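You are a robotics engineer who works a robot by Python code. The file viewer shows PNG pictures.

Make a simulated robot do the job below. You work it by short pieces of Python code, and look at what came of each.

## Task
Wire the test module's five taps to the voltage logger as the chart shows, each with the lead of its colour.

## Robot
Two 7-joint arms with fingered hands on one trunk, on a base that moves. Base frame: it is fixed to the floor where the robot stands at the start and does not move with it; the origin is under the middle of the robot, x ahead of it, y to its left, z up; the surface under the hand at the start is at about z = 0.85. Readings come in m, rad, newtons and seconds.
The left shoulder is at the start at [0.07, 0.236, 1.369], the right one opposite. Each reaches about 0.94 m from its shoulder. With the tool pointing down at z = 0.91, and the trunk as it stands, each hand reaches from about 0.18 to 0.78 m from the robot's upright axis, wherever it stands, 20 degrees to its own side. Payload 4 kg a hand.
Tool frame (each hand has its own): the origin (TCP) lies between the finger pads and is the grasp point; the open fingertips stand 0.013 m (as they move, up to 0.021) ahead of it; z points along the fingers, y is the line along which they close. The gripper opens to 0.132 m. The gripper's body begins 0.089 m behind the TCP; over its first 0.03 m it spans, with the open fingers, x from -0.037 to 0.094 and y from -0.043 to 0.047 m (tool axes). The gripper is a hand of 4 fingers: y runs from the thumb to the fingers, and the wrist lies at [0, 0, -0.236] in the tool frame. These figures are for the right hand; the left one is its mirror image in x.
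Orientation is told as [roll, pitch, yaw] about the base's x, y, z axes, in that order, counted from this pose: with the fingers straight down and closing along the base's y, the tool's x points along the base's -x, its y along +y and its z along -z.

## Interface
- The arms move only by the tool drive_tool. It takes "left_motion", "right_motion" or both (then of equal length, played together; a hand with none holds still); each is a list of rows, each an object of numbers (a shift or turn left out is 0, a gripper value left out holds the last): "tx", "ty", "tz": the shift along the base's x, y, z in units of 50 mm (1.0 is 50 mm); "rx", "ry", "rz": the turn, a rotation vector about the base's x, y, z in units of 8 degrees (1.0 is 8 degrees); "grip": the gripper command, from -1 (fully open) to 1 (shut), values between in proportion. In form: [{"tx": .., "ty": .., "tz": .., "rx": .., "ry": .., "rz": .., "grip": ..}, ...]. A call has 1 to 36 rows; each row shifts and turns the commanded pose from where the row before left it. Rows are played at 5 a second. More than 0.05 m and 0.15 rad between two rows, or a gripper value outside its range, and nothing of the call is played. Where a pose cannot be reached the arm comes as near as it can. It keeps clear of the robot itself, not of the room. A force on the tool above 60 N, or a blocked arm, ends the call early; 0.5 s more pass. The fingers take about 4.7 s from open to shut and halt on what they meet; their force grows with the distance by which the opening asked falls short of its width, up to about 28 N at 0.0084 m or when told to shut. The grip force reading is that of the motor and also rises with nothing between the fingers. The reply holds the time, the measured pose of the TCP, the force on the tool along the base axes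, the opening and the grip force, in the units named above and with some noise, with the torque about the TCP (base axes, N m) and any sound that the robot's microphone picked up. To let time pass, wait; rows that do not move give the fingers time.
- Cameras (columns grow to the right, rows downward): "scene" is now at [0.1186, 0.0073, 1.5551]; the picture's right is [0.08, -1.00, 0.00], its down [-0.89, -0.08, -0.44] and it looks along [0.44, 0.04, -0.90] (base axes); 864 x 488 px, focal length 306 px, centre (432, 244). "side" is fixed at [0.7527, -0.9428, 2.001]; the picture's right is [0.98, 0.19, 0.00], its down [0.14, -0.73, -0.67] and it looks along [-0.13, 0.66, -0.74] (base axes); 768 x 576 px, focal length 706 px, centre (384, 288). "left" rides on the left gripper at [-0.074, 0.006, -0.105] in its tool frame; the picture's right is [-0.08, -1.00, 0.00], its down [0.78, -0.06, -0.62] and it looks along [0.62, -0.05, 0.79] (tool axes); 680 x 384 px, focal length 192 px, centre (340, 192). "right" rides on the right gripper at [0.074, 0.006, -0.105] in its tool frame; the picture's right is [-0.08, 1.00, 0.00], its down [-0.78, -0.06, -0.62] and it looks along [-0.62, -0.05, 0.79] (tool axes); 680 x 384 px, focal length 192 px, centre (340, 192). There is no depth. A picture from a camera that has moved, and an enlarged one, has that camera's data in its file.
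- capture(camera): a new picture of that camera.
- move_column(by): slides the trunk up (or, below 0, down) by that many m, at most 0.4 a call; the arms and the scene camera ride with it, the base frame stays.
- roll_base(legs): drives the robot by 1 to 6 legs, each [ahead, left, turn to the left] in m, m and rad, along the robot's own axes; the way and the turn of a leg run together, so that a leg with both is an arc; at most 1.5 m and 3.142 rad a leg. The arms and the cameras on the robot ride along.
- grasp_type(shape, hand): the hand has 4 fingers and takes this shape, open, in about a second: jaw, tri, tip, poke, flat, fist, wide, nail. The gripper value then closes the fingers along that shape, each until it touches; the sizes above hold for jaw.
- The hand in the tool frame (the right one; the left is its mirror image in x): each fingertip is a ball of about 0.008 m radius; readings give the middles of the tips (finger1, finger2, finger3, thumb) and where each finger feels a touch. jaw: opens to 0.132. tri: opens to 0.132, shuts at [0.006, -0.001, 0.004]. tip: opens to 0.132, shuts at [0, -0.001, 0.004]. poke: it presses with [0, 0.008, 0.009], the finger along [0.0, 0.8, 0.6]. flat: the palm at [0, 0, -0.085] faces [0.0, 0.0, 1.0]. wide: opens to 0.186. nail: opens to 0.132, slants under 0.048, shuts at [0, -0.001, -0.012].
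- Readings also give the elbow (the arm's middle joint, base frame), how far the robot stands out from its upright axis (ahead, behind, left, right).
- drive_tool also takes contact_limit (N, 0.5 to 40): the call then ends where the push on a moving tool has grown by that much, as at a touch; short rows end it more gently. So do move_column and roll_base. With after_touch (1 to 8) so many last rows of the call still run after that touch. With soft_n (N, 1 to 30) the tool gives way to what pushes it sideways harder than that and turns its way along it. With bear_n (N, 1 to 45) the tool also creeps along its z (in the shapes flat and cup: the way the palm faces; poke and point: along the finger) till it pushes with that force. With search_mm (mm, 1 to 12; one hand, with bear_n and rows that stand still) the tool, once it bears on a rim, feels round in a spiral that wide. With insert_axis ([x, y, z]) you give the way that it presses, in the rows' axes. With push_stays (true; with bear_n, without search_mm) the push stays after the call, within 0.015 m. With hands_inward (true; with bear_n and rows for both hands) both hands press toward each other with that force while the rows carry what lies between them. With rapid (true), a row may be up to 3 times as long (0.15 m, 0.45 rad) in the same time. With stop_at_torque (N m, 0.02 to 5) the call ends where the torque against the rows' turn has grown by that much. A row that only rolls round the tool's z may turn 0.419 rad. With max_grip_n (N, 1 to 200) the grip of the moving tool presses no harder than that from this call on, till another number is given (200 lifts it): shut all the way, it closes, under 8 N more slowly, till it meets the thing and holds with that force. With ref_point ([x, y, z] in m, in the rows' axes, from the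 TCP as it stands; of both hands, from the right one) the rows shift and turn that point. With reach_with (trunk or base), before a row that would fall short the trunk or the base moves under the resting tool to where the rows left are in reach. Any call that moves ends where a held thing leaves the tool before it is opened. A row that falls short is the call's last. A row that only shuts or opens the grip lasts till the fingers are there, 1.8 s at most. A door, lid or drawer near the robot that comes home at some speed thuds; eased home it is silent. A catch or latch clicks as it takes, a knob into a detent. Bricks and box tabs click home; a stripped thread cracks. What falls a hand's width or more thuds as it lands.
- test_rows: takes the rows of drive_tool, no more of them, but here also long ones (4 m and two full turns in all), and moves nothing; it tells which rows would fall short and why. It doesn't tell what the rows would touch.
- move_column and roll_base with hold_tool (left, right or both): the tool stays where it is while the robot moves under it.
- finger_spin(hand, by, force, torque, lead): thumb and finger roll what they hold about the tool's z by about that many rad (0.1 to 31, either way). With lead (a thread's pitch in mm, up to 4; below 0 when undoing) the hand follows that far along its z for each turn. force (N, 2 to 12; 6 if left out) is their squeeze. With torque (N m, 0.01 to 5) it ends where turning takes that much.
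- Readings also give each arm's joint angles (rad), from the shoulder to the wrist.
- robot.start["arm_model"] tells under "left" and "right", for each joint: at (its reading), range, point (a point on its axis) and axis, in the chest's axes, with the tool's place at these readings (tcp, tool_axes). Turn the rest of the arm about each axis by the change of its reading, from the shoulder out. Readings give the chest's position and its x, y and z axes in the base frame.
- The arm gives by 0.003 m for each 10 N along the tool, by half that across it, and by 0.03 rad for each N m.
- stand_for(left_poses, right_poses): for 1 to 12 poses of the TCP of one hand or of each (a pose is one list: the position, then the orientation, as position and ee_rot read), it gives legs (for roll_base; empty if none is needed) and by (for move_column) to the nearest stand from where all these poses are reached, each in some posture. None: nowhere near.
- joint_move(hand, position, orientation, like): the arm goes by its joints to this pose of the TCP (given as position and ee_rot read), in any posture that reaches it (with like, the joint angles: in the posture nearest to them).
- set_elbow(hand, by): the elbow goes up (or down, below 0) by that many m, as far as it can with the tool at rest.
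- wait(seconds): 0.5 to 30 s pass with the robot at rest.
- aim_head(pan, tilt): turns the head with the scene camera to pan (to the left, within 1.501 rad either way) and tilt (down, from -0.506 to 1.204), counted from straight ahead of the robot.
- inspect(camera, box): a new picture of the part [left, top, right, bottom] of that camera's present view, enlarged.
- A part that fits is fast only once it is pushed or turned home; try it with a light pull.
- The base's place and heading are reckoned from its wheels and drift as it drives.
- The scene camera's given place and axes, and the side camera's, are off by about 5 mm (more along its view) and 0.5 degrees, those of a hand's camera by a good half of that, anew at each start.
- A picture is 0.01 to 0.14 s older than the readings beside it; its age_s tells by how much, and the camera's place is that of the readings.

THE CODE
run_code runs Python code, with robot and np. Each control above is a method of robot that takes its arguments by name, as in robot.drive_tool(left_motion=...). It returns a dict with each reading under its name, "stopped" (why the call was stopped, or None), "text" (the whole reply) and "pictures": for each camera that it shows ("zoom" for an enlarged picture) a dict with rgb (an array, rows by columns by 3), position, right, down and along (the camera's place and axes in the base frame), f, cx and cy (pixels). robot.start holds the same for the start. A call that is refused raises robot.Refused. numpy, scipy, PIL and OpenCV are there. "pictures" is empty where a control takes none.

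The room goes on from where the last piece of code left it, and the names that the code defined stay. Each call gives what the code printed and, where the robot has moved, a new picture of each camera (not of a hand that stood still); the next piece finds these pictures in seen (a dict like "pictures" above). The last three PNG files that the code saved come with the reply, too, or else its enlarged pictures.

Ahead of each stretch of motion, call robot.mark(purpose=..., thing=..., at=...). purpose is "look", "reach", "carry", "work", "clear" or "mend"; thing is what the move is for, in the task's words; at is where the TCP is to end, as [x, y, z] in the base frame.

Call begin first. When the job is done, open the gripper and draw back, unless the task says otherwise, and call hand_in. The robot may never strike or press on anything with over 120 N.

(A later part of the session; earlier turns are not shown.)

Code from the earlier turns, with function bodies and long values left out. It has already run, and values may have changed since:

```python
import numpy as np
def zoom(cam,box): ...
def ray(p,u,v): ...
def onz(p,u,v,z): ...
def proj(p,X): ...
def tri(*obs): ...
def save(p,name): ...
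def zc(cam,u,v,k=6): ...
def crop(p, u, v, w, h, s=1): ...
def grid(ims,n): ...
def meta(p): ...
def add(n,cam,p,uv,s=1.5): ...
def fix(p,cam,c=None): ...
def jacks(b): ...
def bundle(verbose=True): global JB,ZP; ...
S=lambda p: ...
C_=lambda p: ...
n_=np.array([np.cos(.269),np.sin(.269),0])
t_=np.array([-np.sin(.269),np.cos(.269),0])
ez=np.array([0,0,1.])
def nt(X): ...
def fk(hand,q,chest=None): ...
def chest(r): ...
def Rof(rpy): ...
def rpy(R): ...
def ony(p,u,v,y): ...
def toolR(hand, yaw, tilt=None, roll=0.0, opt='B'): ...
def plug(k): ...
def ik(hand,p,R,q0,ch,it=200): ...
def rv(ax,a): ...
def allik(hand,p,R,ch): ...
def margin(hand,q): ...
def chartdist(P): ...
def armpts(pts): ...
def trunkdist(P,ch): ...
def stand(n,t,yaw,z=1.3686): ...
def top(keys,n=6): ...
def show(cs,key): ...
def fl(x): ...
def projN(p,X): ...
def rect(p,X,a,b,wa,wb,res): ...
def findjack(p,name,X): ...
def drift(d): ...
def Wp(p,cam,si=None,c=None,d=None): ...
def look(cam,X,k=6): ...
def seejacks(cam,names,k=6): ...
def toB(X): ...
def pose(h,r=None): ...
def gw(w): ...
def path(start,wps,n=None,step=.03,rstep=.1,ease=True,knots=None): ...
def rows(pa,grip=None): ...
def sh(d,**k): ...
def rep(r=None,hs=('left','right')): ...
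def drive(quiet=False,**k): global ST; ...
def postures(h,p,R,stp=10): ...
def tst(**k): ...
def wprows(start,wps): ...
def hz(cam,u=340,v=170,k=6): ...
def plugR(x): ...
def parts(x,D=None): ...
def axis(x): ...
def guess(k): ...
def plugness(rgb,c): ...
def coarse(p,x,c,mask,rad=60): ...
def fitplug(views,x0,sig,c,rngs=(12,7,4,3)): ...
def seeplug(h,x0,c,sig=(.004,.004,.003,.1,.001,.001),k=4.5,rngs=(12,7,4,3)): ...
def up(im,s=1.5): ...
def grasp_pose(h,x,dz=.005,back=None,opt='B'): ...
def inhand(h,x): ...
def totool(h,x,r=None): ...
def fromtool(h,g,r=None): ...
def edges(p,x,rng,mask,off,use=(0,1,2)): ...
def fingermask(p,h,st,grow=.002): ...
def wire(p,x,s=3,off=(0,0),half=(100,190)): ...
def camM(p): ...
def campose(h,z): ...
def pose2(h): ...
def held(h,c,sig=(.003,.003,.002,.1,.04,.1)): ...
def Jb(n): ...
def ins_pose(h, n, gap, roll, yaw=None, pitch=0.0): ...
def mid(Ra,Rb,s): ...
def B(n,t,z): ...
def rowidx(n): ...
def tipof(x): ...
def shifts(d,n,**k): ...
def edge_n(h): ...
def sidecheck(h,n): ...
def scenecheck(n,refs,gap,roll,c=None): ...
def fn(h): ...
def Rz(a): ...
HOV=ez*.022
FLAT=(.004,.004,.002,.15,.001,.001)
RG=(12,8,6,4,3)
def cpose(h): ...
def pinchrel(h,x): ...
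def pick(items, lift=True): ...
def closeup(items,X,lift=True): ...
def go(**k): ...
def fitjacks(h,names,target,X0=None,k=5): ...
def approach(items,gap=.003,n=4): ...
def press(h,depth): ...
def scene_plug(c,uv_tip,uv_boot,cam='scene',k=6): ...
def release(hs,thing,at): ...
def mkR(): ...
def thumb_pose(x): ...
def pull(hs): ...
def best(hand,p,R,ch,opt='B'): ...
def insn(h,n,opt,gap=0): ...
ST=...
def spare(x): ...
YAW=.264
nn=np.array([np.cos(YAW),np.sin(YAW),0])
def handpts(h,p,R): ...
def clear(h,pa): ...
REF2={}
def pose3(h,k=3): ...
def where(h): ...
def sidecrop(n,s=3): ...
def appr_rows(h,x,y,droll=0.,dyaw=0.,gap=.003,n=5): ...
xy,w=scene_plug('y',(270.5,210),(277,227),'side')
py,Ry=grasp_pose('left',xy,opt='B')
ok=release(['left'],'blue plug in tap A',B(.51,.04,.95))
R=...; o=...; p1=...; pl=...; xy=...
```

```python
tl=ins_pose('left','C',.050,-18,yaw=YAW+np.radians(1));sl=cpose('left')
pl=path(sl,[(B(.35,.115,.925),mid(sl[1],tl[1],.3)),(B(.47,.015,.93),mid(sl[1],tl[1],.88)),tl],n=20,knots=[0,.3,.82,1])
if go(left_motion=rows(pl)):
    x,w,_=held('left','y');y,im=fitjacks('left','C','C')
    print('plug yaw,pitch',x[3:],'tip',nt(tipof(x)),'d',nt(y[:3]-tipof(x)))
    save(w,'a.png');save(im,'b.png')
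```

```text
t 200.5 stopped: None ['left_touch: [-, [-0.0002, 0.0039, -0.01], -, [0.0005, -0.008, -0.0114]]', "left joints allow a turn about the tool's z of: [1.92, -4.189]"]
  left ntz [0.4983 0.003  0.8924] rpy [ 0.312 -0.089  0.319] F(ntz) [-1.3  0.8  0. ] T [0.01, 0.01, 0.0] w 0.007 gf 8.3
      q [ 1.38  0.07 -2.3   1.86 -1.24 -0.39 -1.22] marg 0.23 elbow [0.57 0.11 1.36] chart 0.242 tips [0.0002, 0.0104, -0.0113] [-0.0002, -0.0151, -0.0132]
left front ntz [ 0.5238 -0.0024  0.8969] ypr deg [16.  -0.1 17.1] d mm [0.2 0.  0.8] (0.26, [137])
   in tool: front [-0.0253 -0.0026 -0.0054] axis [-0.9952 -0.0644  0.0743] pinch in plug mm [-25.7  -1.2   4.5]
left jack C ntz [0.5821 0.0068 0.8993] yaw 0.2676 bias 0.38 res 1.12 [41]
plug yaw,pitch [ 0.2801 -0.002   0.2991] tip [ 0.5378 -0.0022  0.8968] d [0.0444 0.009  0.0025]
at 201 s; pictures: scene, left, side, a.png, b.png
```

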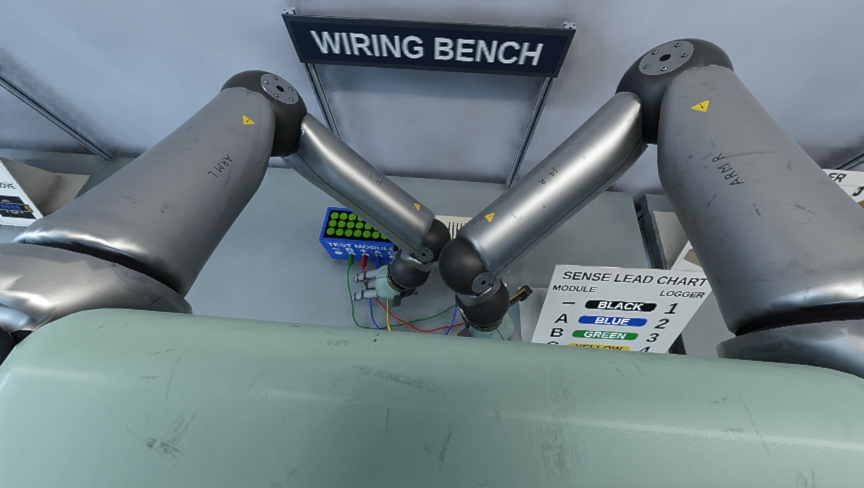

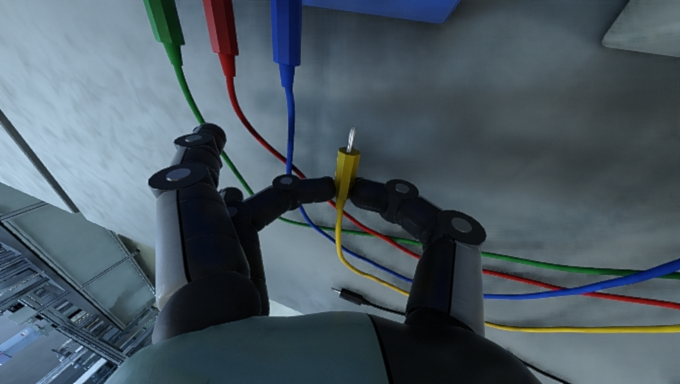

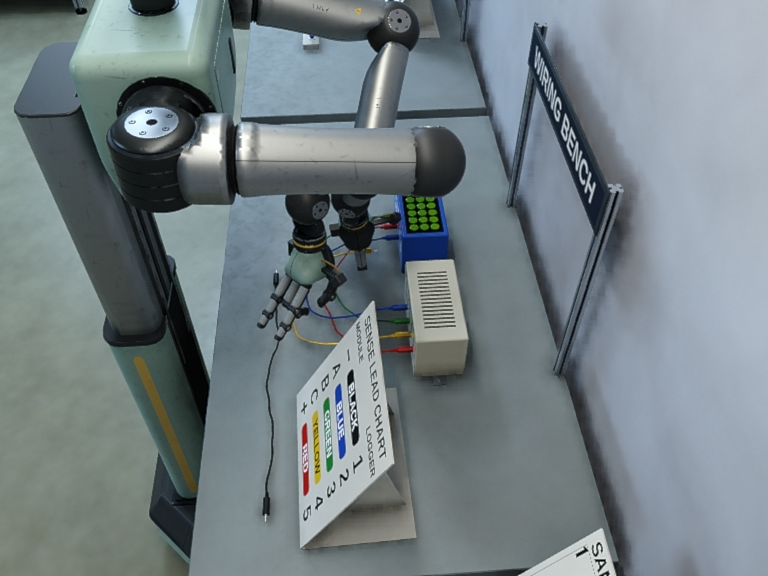

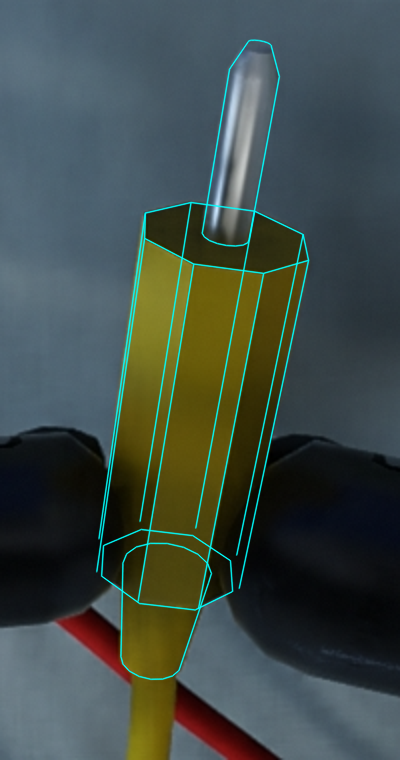

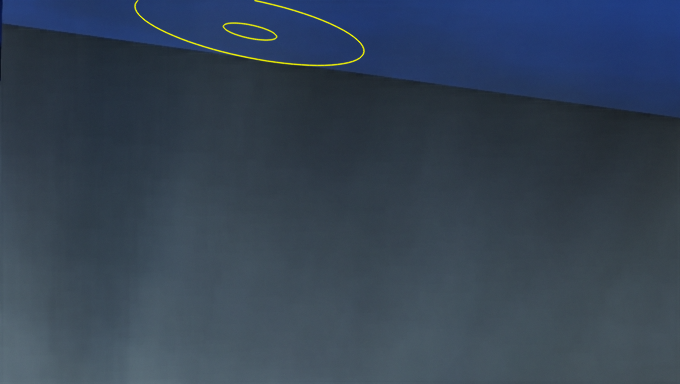

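```python
y=np.r_[B(.5883,.0008,.898),YAW]
ok=go(left_motion=appr_rows('left',x,y,dyaw=1.3));where('left')
save(sidecheck('left','C'),'a.png')
p=fix(robot.capture(camera='right')['pictures']['right'],'right');save(hz('right',*projN(p,y[:3]),6)['rgb'],'b.png')
```

```text
t 202.0 stopped: None ['left_touch: [-, [0.0003, 0.005, -0.0111], -, [0.0002, -0.0075, -0.0118]]', "left joints allow a turn about the tool's z of: [1.745, -4.363]"]
  left ntz [0.5457 0.0064 0.893 ] rpy [ 0.315 -0.089  0.33 ] F(ntz) [-0.  -0.8 -0.2] T [-0.03, 0.02, 0.02] w 0.007 gf 8.1
      q [ 1.41  0.1  -2.29  1.76 -1.2  -0.32 -1.36] marg 0.26 elbow [0.57 0.12 1.37] chart 0.252 tips [0.0002, 0.0104, -0.0113] [-0.0002, -0.0151, -0.0132]
left pin tip from hole mouth (n,t,z) mm [-3.4  1.7 -0.4] yaw err deg 1.6 pitch -0.1
at 202 s; pictures: scene, left, side, a.png, b.png
```

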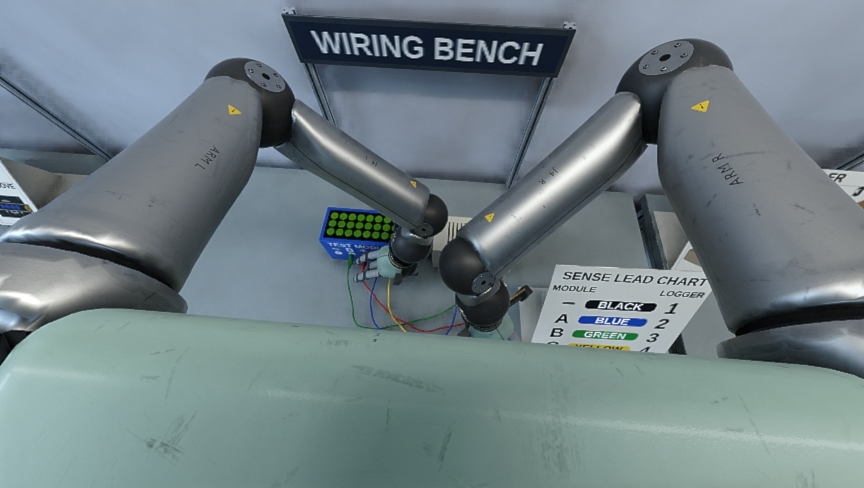

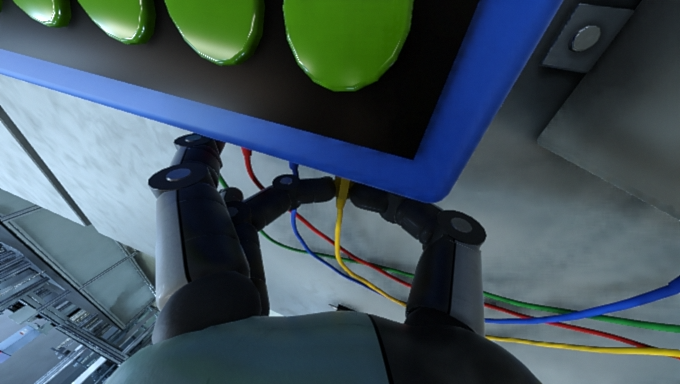

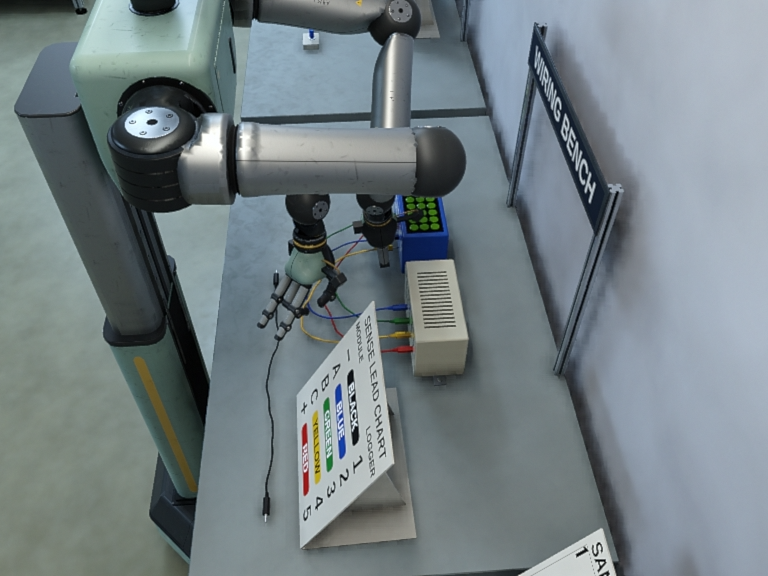

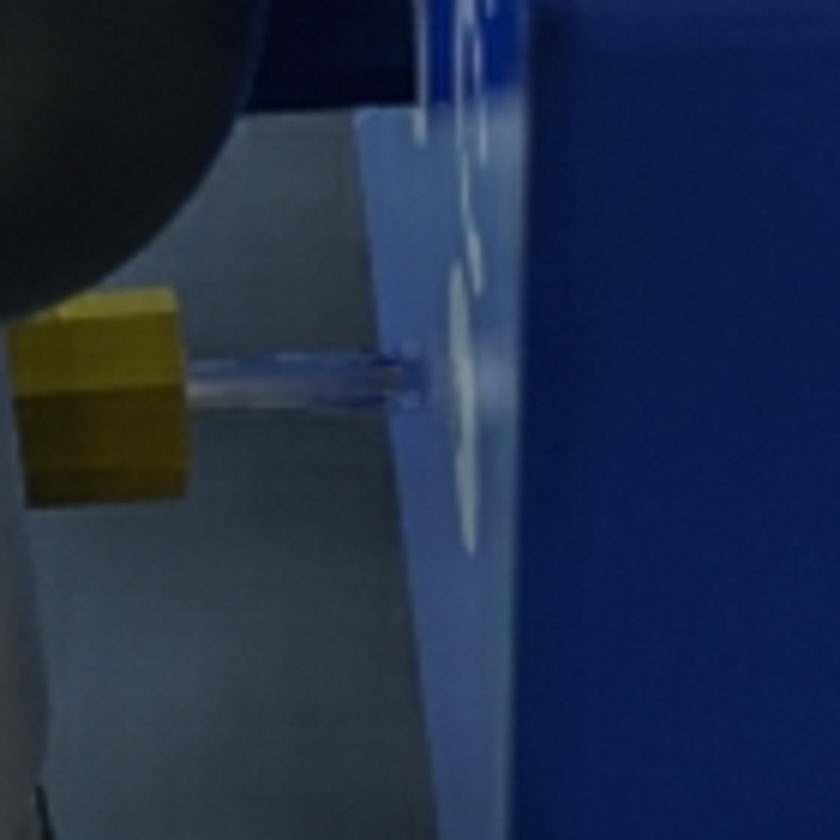

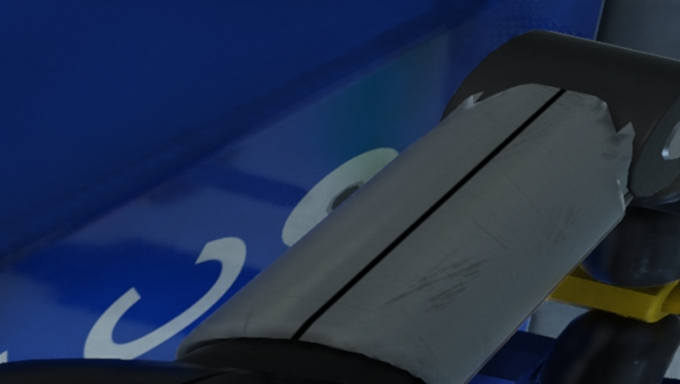

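```python
def wherek(h,k=10):
    tt,yy,aa=REF2[h];D=np.array([nt(o+R@tt-yy) for o,R in[cpose(h) for _ in range(k)]])*1000;print(h,'mean',np.round(D.mean(0),2),'sd',np.round(D.std(0),2));return D.mean(0)/1000
d=wherek('left')
```

```text
left mean [-3.47  1.26 -1.22] sd [0. 0. 0.]
at 202 s; pictures: none, as the robot has not moved
```

```python
def press(h,depth,extra=.0065):
    d=.014-depth+extra
    drive(**{h+'_motion':[sh(nn*.001,grip=1)]+[sh(nn*(d-.001)/7)]*7+[{},{}]},contact_limit=20,max_grip_n=14);where(h)
    return 'snap' in ST['text']
robot.mark(purpose='work',thing='yellow plug into tap C',at=fl(pose('left')[0]+nn*.017))
drive(left_motion=[sh(-t_*.0017-ez*.0008+nn*.001)]+[sh(nn*.0014)]*4,contact_limit=5.5);d=where('left')
ims=[sidecrop('C')]
if ST['stopped'] is None and abs(fn('left'))<2.5 and d@nn>.002:
    s=press('left',.0029);print('snap',s);ims.append(sidecrop('C'))
save(grid(ims,2),'a.png')
```

```text
t 203.3 stopped: None ['left_touch: [-, [0.0004, 0.0054, -0.0105], -, [0.0002, -0.0078, -0.0117]]', "left joints allow a turn about the tool's z of: [1.745, -4.363]"]
  left ntz [0.5536 0.0044 0.8925] rpy [ 0.315 -0.089  0.33 ] F(ntz) [-2.4 -0.8  0.4] T [0.0, -0.01, -0.01] w 0.007 gf 8.1
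      q [ 1.41  0.1  -2.29  1.73 -1.2  -0.31 -1.38] marg 0.27 elbow [0.57 0.11 1.37] chart 0.251 tips [0.0002, 0.0104, -0.0113] [-0.0002, -0.0151, -0.0132]
left pin tip from hole mouth (n,t,z) mm [ 4.1 -0.1 -1.1] yaw err deg 1.5 pitch -0.1
t 205.4 stopped: None ['left_mean force: [-14.08, -3.6, 0.2]', 'left_touch: [[-0.0321, 0.0546, -0.0528], [-0.0001, 0.0053, -0.0112], -, [0.0001, -0.0068, -0.0119]]', 'right_mean force: [0.07, 0.15, 0.02]', "left joints allow a turn about the tool's z of: [1.571, -4.538]", 'heard: snap']
  left ntz [0.564  0.0038 0.8919] rpy [ 0.314 -0.088  0.327] F(ntz) [-14.2   0.2   0.1] T [0.06, -0.2, 0.05] w 0.0062 gf 13.4
      q [ 1.42  0.1  -2.29  1.69 -1.19 -0.29 -1.42] marg 0.28 elbow [0.57 0.12 1.38] chart 0.255 tips [0.0002, 0.0104, -0.0113] [0.0002, -0.014, -0.014]
left pin tip from hole mouth (n,t,z) mm [15.3 -1.2 -1.3] yaw err deg 1.4 pitch -0.2
snap True
at 205 s; pictures: scene, left, side, a.png
```

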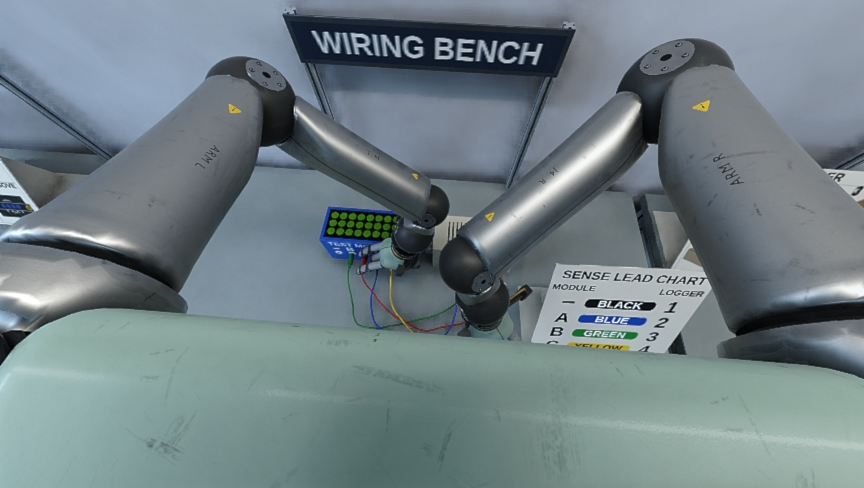

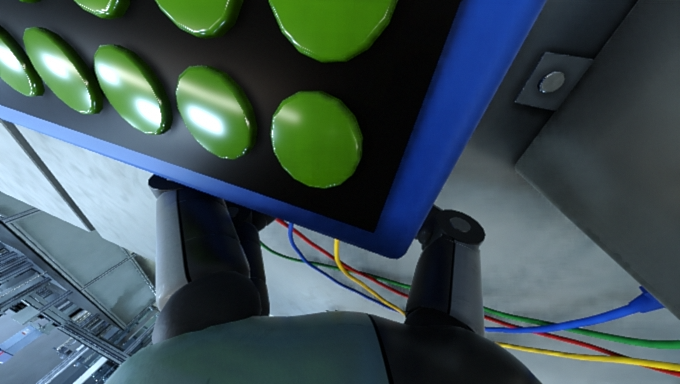

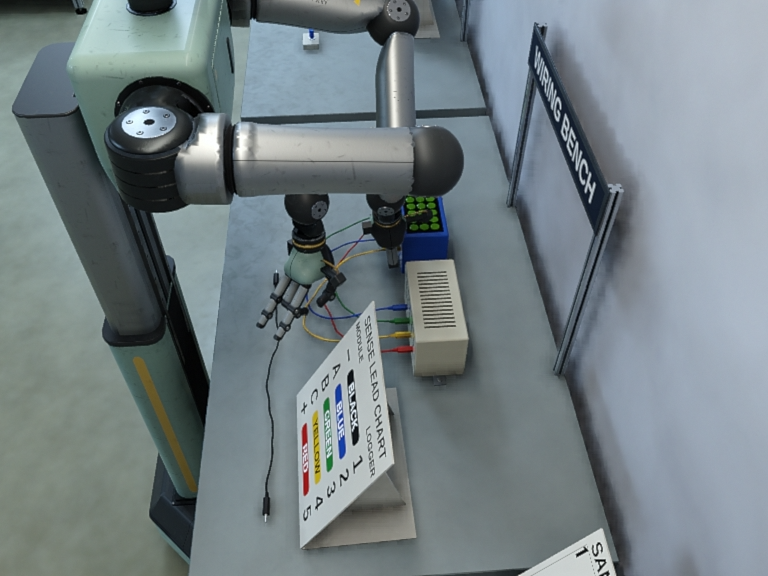

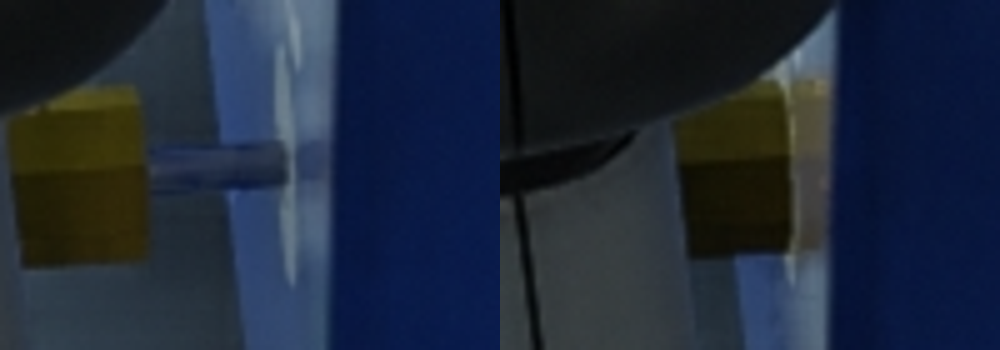

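```python
drive(left_motion=[sh(-nn*.0112/3)]*3+[{},{}]);where('left');ims.append(sidecrop('C'));save(grid(ims[1:],2),'a.png')
xkr,w=scene_plug('k',(266,522),(267,492),'side');save(w,'b.png')
xkl,w=scene_plug('k',(276,269),(277,289),'side');save(w,'c.png')
print(nt(guess('kL')[:3]),np.degrees(guess('kL')[3]))
pk,Rk=grasp_pose('right',xkr,opt='B');pkl,Rkl=grasp_pose('left',guess('kL'),opt='B')
o,R=cpose('left');p1=o-R[:,2]*.023-nn*.005
pl=path((o,R),[(p1,R),(B(.51,.005,.95),R),(B(.39,-.02,.94),mid(R,Rkl,.6)),(pkl+HOV,Rkl)],n=24,knots=[0,.07,.19,.62,1])
sr=cpose('right')
for nm,zm in((.31,.91),(.30,.89),(.32,.93)):
    pr=path(sr,[(B(nm+.01,-.29,zm+.025),mid(sr[1],Rk,.6)),(B(nm-.015,-.42,zm),Rk),(pk+HOV-n_*.004,Rk)],n=24,knots=[0,.3,.65,1]);print(clear('right',pr))
    tst(left_motion=rows(pl)+[sh(-HOV)],right_motion=rows(pr)+[sh(-HOV)])
```

```text
t 206.5 stopped: None ['left_mean force: [3.28, 2.3, -0.21]', 'left_touch: [-, [0.0, 0.0052, -0.0109], -, [-0.0002, -0.0071, -0.0114]]', 'right_mean force: [0.05, 0.22, 0.15]', "left joints allow a turn about the tool's z of: [1.745, -4.538]"]
  left ntz [0.5643 0.0048 0.8923] rpy [ 0.313 -0.093  0.329] F(ntz) [ 4.6  1.3 -0.1] T [-0.08, 0.04, 0.02] w 0.0059 gf 13.9
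      q [ 1.42  0.1  -2.28  1.71 -1.2  -0.3  -1.4 ] marg 0.27 elbow [0.58 0.12 1.37] chart 0.253 tips [0.0002, 0.0104, -0.0113] [0.0003, -0.014, -0.0133]
left pin tip from hole mouth (n,t,z) mm [15.  -0.4 -0.5] yaw err deg 1.5 pitch 0.1
side k front [ 0.313  -0.5781  0.854 ] yaw -74.38991707674487 (0.25, [92])
side k front [ 0.3127 -0.018   0.854 ] yaw 105.88315548520626 (0.29, [49])
[ 0.3095 -0.0169  0.8533] 105.17460018211337
[0.061 0.063 0.066 0.069 0.069 0.071 0.073 0.076 0.078 0.063 0.05  0.044
 0.046 0.048 0.049 0.05  0.049 0.047 0.043 0.04  0.035 0.031 0.027 0.023
 0.02 ]
every row is in reach
left fingertips at the last pose, as now bent (base frame): [[0.221, 0.036, 0.848], [0.294, 0.037, 0.859], [0.238, -0.007, 0.846], [0.317, 0.045, 0.861]]
right fingertips at the last pose, as now bent (base frame): [[0.349, -0.491, 0.861], [0.423, -0.454, 0.859], [0.337, -0.446, 0.861], [0.463, -0.446, 0.858]]
[0.061 0.063 0.066 0.069 0.069 0.07  0.072 0.075 0.077 0.062 0.049 0.043
 0.044 0.046 0.047 0.049 0.048 0.046 0.043 0.039 0.035 0.031 0.027 0.023
 0.02 ]
every row is in reach
left fingertips at the last pose, as now bent (base frame): [[0.221, 0.036, 0.848], [0.294, 0.037, 0.859], [0.238, -0.007, 0.846], [0.317, 0.045, 0.861]]
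right fingertips at the last pose, as now bent (base frame): [[0.349, -0.491, 0.861], [0.423, -0.454, 0.859], [0.337, -0.446, 0.861], [0.463, -0.446, 0.858]]
[0.061 0.063 0.066 0.069 0.07  0.071 0.073 0.076 0.078 0.064 0.052 0.046
 0.048 0.049 0.05  0.051 0.05  0.048 0.044 0.04  0.036 0.031 0.027 0.023
 0.02 ]
every row is in reach
left fingertips at the last pose, as now bent (base frame): [[0.221, 0.036, 0.848], [0.294, 0.037, 0.859], [0.238, -0.007, 0.846], [0.317, 0.045, 0.861]]
right fingertips at the last pose, as now bent (base frame): [[0.349, -0.491, 0.861], [0.423, -0.454, 0.859], [0.337, -0.446, 0.861], [0.463, -0.446, 0.859]]
at 207 s; pictures: scene, side, a.png, b.png, c.png
```

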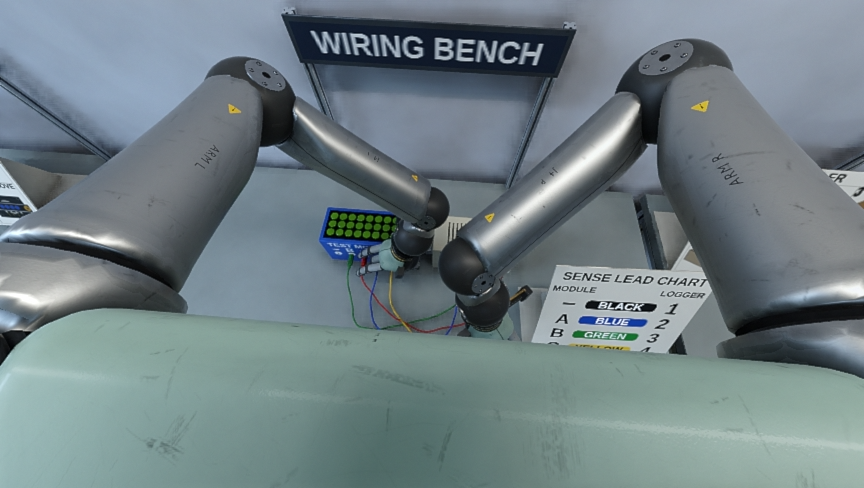

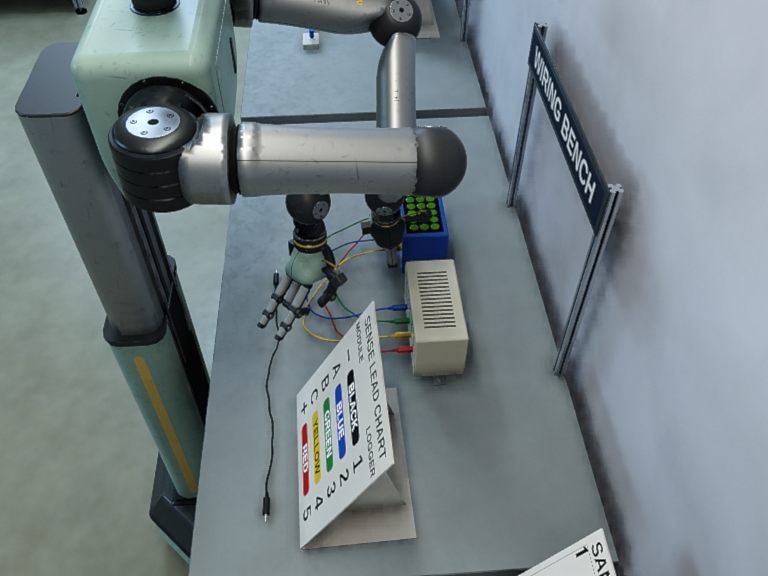

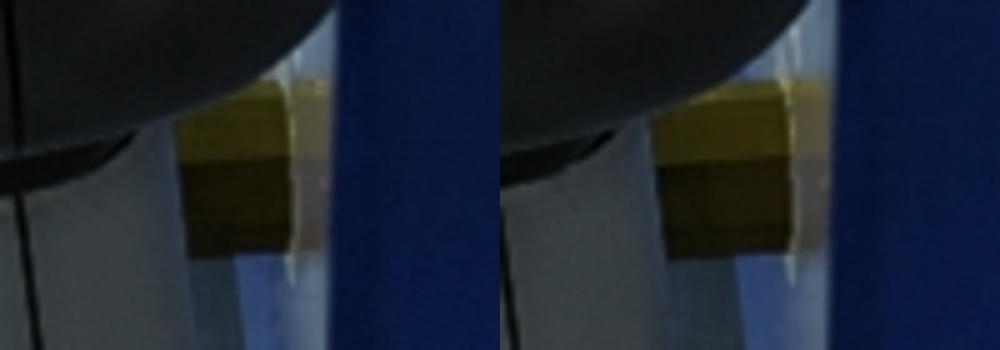

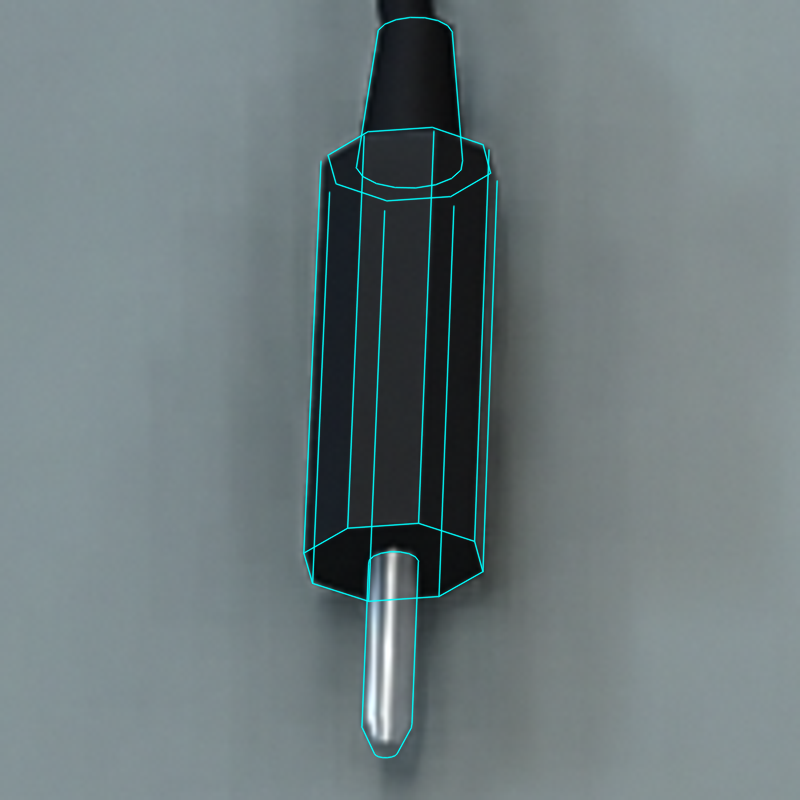

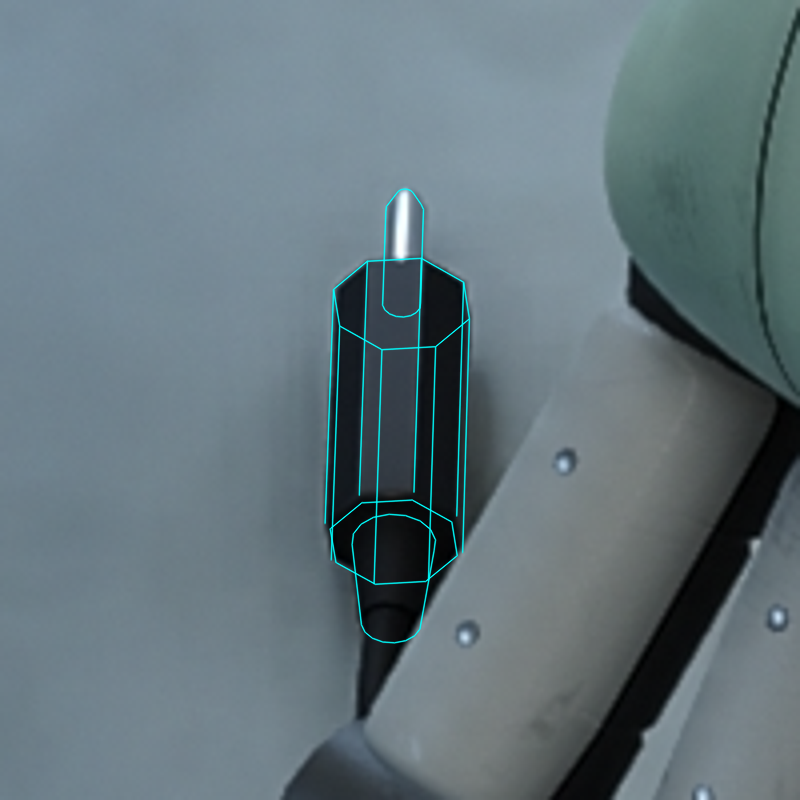

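```python
ok=release(['left'],'yellow plug in tap C',B(.51,.005,.95));print(ok)
xkl[:3]+=-n_*.002+t_*.001;xkr[:3]-=n_*.003
pk,Rk=grasp_pose('right',xkr,opt='B');pkl,Rkl=grasp_pose('left',xkl,opt='B')
if ok:
    o,R=cpose('left');p1=o-R[:,2]*.023-nn*.005
    rl=rows(path((o,R),[(p1,R),(B(.51,.005,.95),R),(B(.39,-.02,.945),mid(R,Rkl,.6)),(pkl+HOV,Rkl)],n=24,knots=[0,.07,.19,.62,1]))
    sr=cpose('right');rr=rows(path(sr,[(B(.325,-.29,.945),mid(sr[1],Rk,.6)),(B(.298,-.42,.915),Rk),(pk+HOV,Rk)],n=18,knots=[0,.3,.65,1]))
    if go(left_motion=rl[:6],quiet=True):
        robot.mark(purpose='reach',thing='both plugs of the black lead',at=fl(pk))
        if go(left_motion=rl[6:],right_motion=rr):
            xkl,_,z=seeplug('left',xkl,'k',FLAT,4,RG);xkr,_,z2=seeplug('right',xkr,'k',FLAT,4,RG);save(grid([wire(z,xkl,2),wire(z2,xkr,2)],2),'a.png')
```

```text
t 208.5 stopped: None ['left_mean force: [0.1, 0.06, 0.06]', 'right_mean force: [0.22, 0.17, -0.05]', "left joints allow a turn about the tool's z of: [1.745, -4.538]"]
  left ntz [0.5612 0.0019 0.892 ] rpy [ 0.313 -0.089  0.329] F(ntz) [ 0.6 -0.3 -0.1] T [-0.03, -0.02, -0.01] w 0.0232 gf 0.1
      q [ 1.42  0.1  -2.28  1.71 -1.2  -0.3  -1.4 ] marg 0.27 elbow [0.58 0.12 1.37] chart 0.253 tips [0.0003, 0.019, -0.0106] [0.0003, -0.0218, -0.0128]
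True
t 214.8 stopped: None ["left joints allow a turn about the tool's z of: [3.665, -2.443]", "right joints allow a turn about the tool's z of: [4.189, -1.745]"]
  left ntz [ 0.3086 -0.0383  0.8719] rpy [ 0.04  -0.071  1.93 ] F(ntz) [-0.3  0.3 -0.6] T [0.0, -0.03, 0.03] w 0.0234 gf 0.0
      q [ 1.08  0.12 -2.31  2.12 -1.18 -0.74  0.56] marg 0.26 elbow [0.53 0.12 1.27] chart 0.296 tips [0.0003, 0.019, -0.0106] [0.0003, -0.0218, -0.0128]
  right ntz [ 0.3092 -0.5522  0.8687] rpy [0.035 0.072 1.754] F(ntz) [-0.5 -1.3  0.7] T [-0.01, 0.05, -0.06] w 0.0234 gf 0.0
      q [ 0.91  1.51 -2.17  2.14 -0.45 -0.63 -1.2 ] marg 0.37 elbow [ 0.26 -0.71  1.4 ] chart 0.17 tips [0.0004, 0.0196, -0.0114] [0.0002, -0.0211, -0.0118]
left front ntz [ 0.3098 -0.0169  0.8525] ypr deg [105.  -0.  -0.] d mm [-0.9  0.1 -1.5] (0.26, [152])
right front ntz [ 0.3072 -0.5755  0.8545] ypr deg [-74.8  -0.   -0. ] d mm [-2.8  2.5  0.6] (0.25, [149])
at 215 s; pictures: scene, right, left, side, a.png
```

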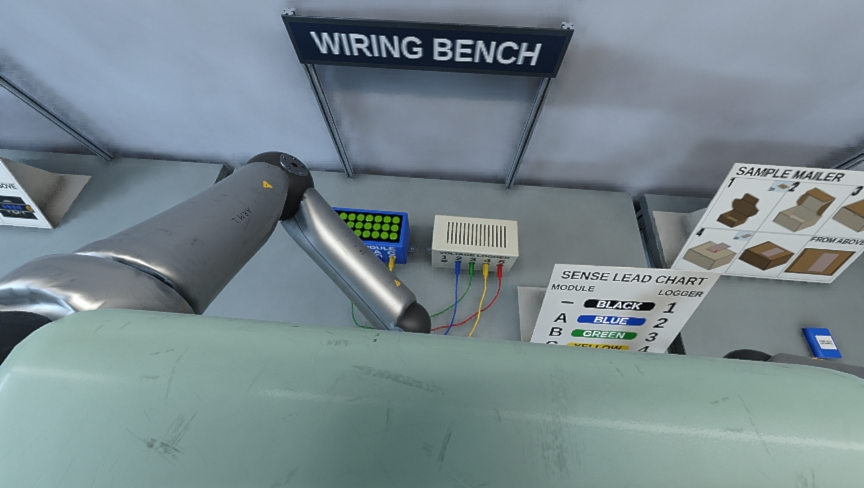

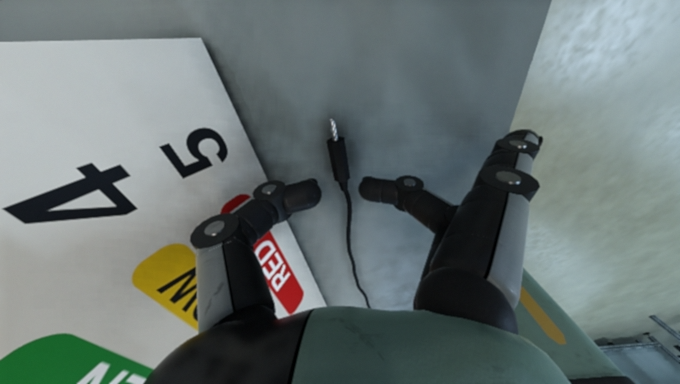

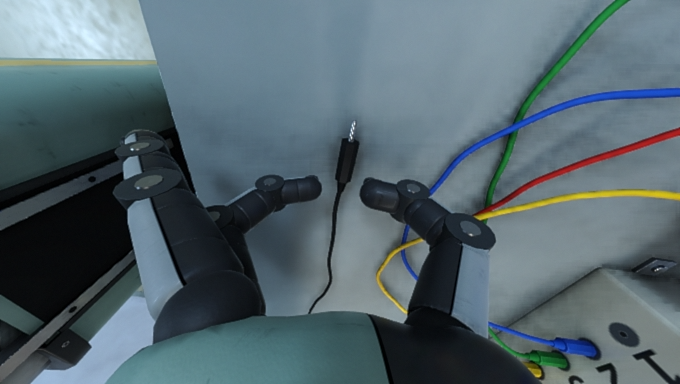

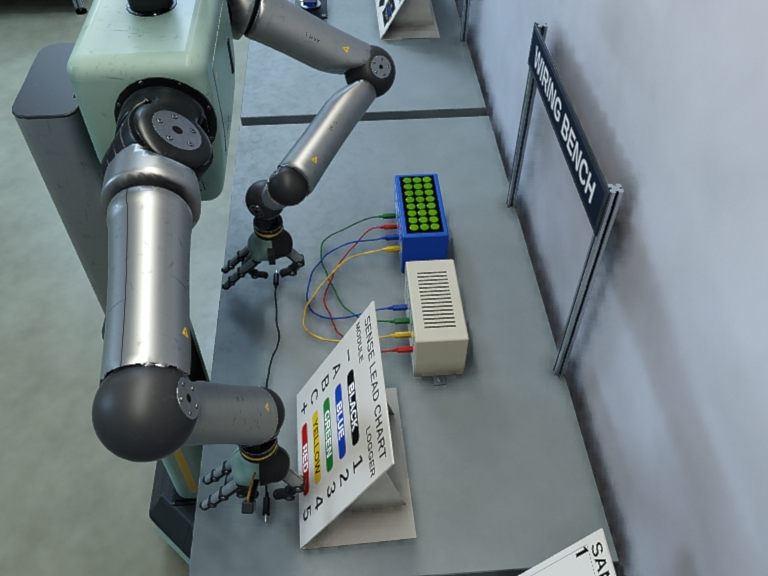

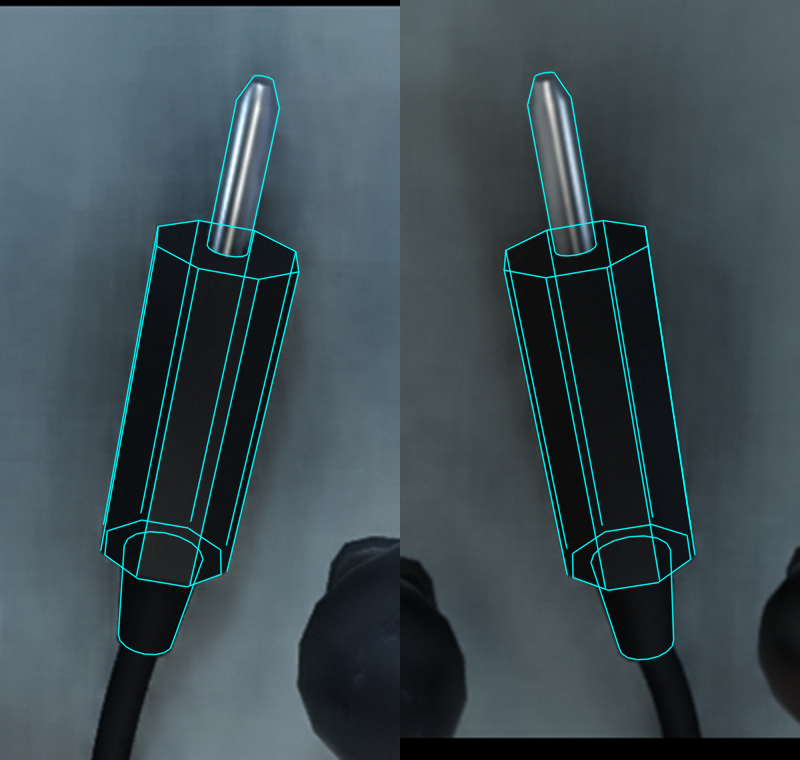

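```python
NEXT=dict(purpose='carry',thing='black lead to logger input 1 and tap minus',at=fl(B(.506,-.138,.892)))
X=pick({'left':(xkl,'k','B'),'right':(xkr,'k','B')})
```

```text
t 216.1 stopped: None ["left joints allow a turn about the tool's z of: [3.491, -2.618]", "right joints allow a turn about the tool's z of: [4.189, -1.745]"]
  left ntz [ 0.3058 -0.0403  0.8501] rpy [ 0.031 -0.072  1.92 ] F(ntz) [-0.2 -0.7 -0.6] T [-0.02, 0.02, 0.02] w 0.0234 gf 0.2
      q [ 1.01  0.15 -2.28  2.05 -1.17 -0.79  0.46] marg 0.29 elbow [0.52 0.13 1.25] chart 0.291 tips [0.0003, 0.019, -0.0106] [0.0003, -0.0218, -0.0128]
  right ntz [ 0.3042 -0.5501  0.8488] rpy [0.036 0.07  1.755] F(ntz) [ 0.   0.4 -0.2] T [0.01, 0.01, -0.02] w 0.0234 gf 0.0
      q [ 0.87  1.45 -2.19  2.09 -0.38 -0.63 -1.2 ] marg 0.38 elbow [ 0.27 -0.71  1.39] chart 0.163 tips [0.0004, 0.0196, -0.0114] [0.0002, -0.0211, -0.0118]
t 217.4 stopped: None ['left_mean force: [0.21, -0.12, 1.78]', 'left_touch: [-, [0.005, 0.0137, -0.0031], -, [0.0011, -0.0217, -0.0044]]', 'right_mean force: [0.52, 0.0, 2.82]', 'right_touch: [-, -, -, [-0.0018, -0.0196, -0.0038]]', "left joints allow a turn about the tool's z of: [3.491, -2.793]", "right joints allow a turn about the tool's z of: [4.189, -1.745]"]
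  left ntz [ 0.3073 -0.0405  0.8473] rpy [ 0.03  -0.072  1.923] F(ntz) [0.5 0.2 3.7] T [0.04, -0.06, 0.01] w 0.0239 gf 0.2
      q [ 1.    0.15 -2.28  2.04 -1.16 -0.79  0.44] marg 0.28 elbow [0.51 0.13 1.25] chart 0.29 tips [0.0003, 0.019, -0.0106] [0.0003, -0.0218, -0.0128]
  right ntz [ 0.306  -0.5501  0.8477] rpy [0.033 0.072 1.754] F(ntz) [1.1 0.1 3.2] T [0.0, -0.07, 0.0] w 0.0236 gf 0.0
      q [ 0.87  1.45 -2.19  2.08 -0.37 -0.63 -1.2 ] marg 0.38 elbow [ 0.27 -0.71  1.39] chart 0.164 tips [0.0004, 0.0196, -0.0114] [0.0003, -0.0215, -0.0125]
left front ntz [ 0.31   -0.0163  0.8529] ypr deg [104.9  -0.   -0. ] d mm [0.2 0.6 0.3] (0.29, [168])
left pinch in plug mm [-24.9   0.3   4.7]
right front ntz [ 0.3072 -0.5769  0.8532] ypr deg [-74.6  -0.    0. ] d mm [-0.1 -1.4 -1.3] (0.25, [170])
right pinch in plug mm [-25.9   0.2   6.3]
t 219.5 stopped: None ['left_touch: [[-0.0229, 0.0916, 0.0027], [0.0003, 0.0038, -0.0105], [0.0232, 0.0948, 0.0001], [0.0, -0.0076, -0.0124]]', 'right_touch: [[0.0229, 0.09, 0.0047], [-0.0001, 0.0041, -0.0111], [-0.0223, 0.0948, 0.001], [0.0002, -0.0082, -0.0104]]', "left joints allow a turn about the tool's z of: [3.491, -2.793]", "right joints allow a turn about the tool's z of: [4.189, -1.745]"]
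  left ntz [ 0.3041 -0.0407  0.8463] rpy [ 0.047 -0.071  1.923] F(ntz) [-2.9  0.2  5.3] T [-0.23, 0.47, 0.01] w 0.0076 gf 8.3
      q [ 1.01  0.16 -2.28  2.04 -1.15 -0.77  0.43] marg 0.29 elbow [0.51 0.13 1.25] chart 0.291 tips [-0.0001, 0.0098, -0.0114] [0.0003, -0.0146, -0.0131]
  right ntz [ 0.3011 -0.5495  0.8464] rpy [0.055 0.069 1.755] F(ntz) [-2.5  2.3  7. ] T [-0.14, 0.52, -0.04] w 0.0076 gf 7.8
      q [ 0.88  1.44 -2.18  2.08 -0.4  -0.61 -1.19] marg 0.38 elbow [ 0.27 -0.71  1.39] chart 0.162 tips [-0.0003, 0.0097, -0.0112] [0.001, -0.0156, -0.013]
left front ntz [ 0.3059 -0.0173  0.8545] ypr deg [106.7  -0.7   1.4] d mm [-4.1 -0.9  1.6] (0.3, [129])
left pinch in plug mm [-24.9  -0.8   4.4]
left front ntz [ 0.3059 -0.0172  0.8547] ypr deg [106.7  -1.    1.4] d mm [-0.   0.1  0.2] (0.44, [129])
   in tool: front [-0.0246 -0.0027 -0.0056] axis [-0.9944 -0.0615  0.0859] pinch in plug mm [-25.   -0.9   4. ]
right front ntz [ 0.3026 -0.5758  0.8543] ypr deg [-76.4  -0.5  -1.9] d mm [-4.6  1.1  1.1] (0.39, [131])
right pinch in plug mm [-25.6   0.2   6.1]
right front ntz [ 0.3025 -0.576   0.8548] ypr deg [-76.4  -0.7  -2.2] d mm [-0.1 -0.2  0.5] (0.29, [136])
   in tool: front [ 0.0253 -0.0033 -0.0042] axis [ 0.9953 -0.058   0.0779] pinch in plug mm [-25.8   0.3   5.6]
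t 220.6 stopped: None ['left_touch: [-, [-0.0004, 0.0042, -0.0109], -, [-0.0001, -0.0081, -0.0113]]', 'right_touch: [-, [-0.0003, 0.0037, -0.011], -, [0.0001, -0.0077, -0.0122]]', "left joints allow a turn about the tool's z of: [3.665, -2.443]", "right joints allow a turn about the tool's z of: [4.189, -1.745]"]
  left ntz [ 0.3077 -0.04    0.8668] rpy [ 0.032 -0.072  1.921] F(ntz) [-0.9  0.5  0.1] T [-0.03, 0.05, -0.01] w 0.0076 gf 8.0
      q [ 1.03  0.15 -2.26  2.1  -1.23 -0.78  0.53] marg 0.23 elbow [0.52 0.13 1.25] chart 0.292 tips [-0.0001, 0.0098, -0.0114] [0.0003, -0.0146, -0.0131]
  right ntz [ 0.3041 -0.5502  0.8672] rpy [0.035 0.07  1.755] F(ntz) [-0.9  0.2 -0.7] T [0.01, 0.0, 0.03] w 0.0076 gf 7.5
      q [ 0.89  1.51 -2.16  2.14 -0.43 -0.63 -1.21] marg 0.37 elbow [ 0.26 -0.72  1.4 ] chart 0.174 tips [-0.0003, 0.0097, -0.0112] [0.001, -0.0156, -0.013]
left front ntz [ 0.3091 -0.0168  0.8751] ypr deg [106.8  -0.4   1.2] d mm [-0.  -0.1 -0.1] (0.26, [131])
   in tool: front [-0.0245 -0.0027 -0.0055] axis [-0.9951 -0.0606  0.0781] pinch in plug mm [-24.9  -0.8   4.3]
right front ntz [ 0.3071 -0.5754  0.8738] ypr deg [-76.2  -1.   -1.2] d mm [ 0.   0.1 -0.3] (0.28, [130])
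   in tool: front [ 0.0251 -0.0033 -0.004 ] axis [ 0.9948 -0.0597  0.0824] pinch in plug mm [-25.7   0.3   5.7]
at 221 s; pictures: scene, right, left, side, a.png
```

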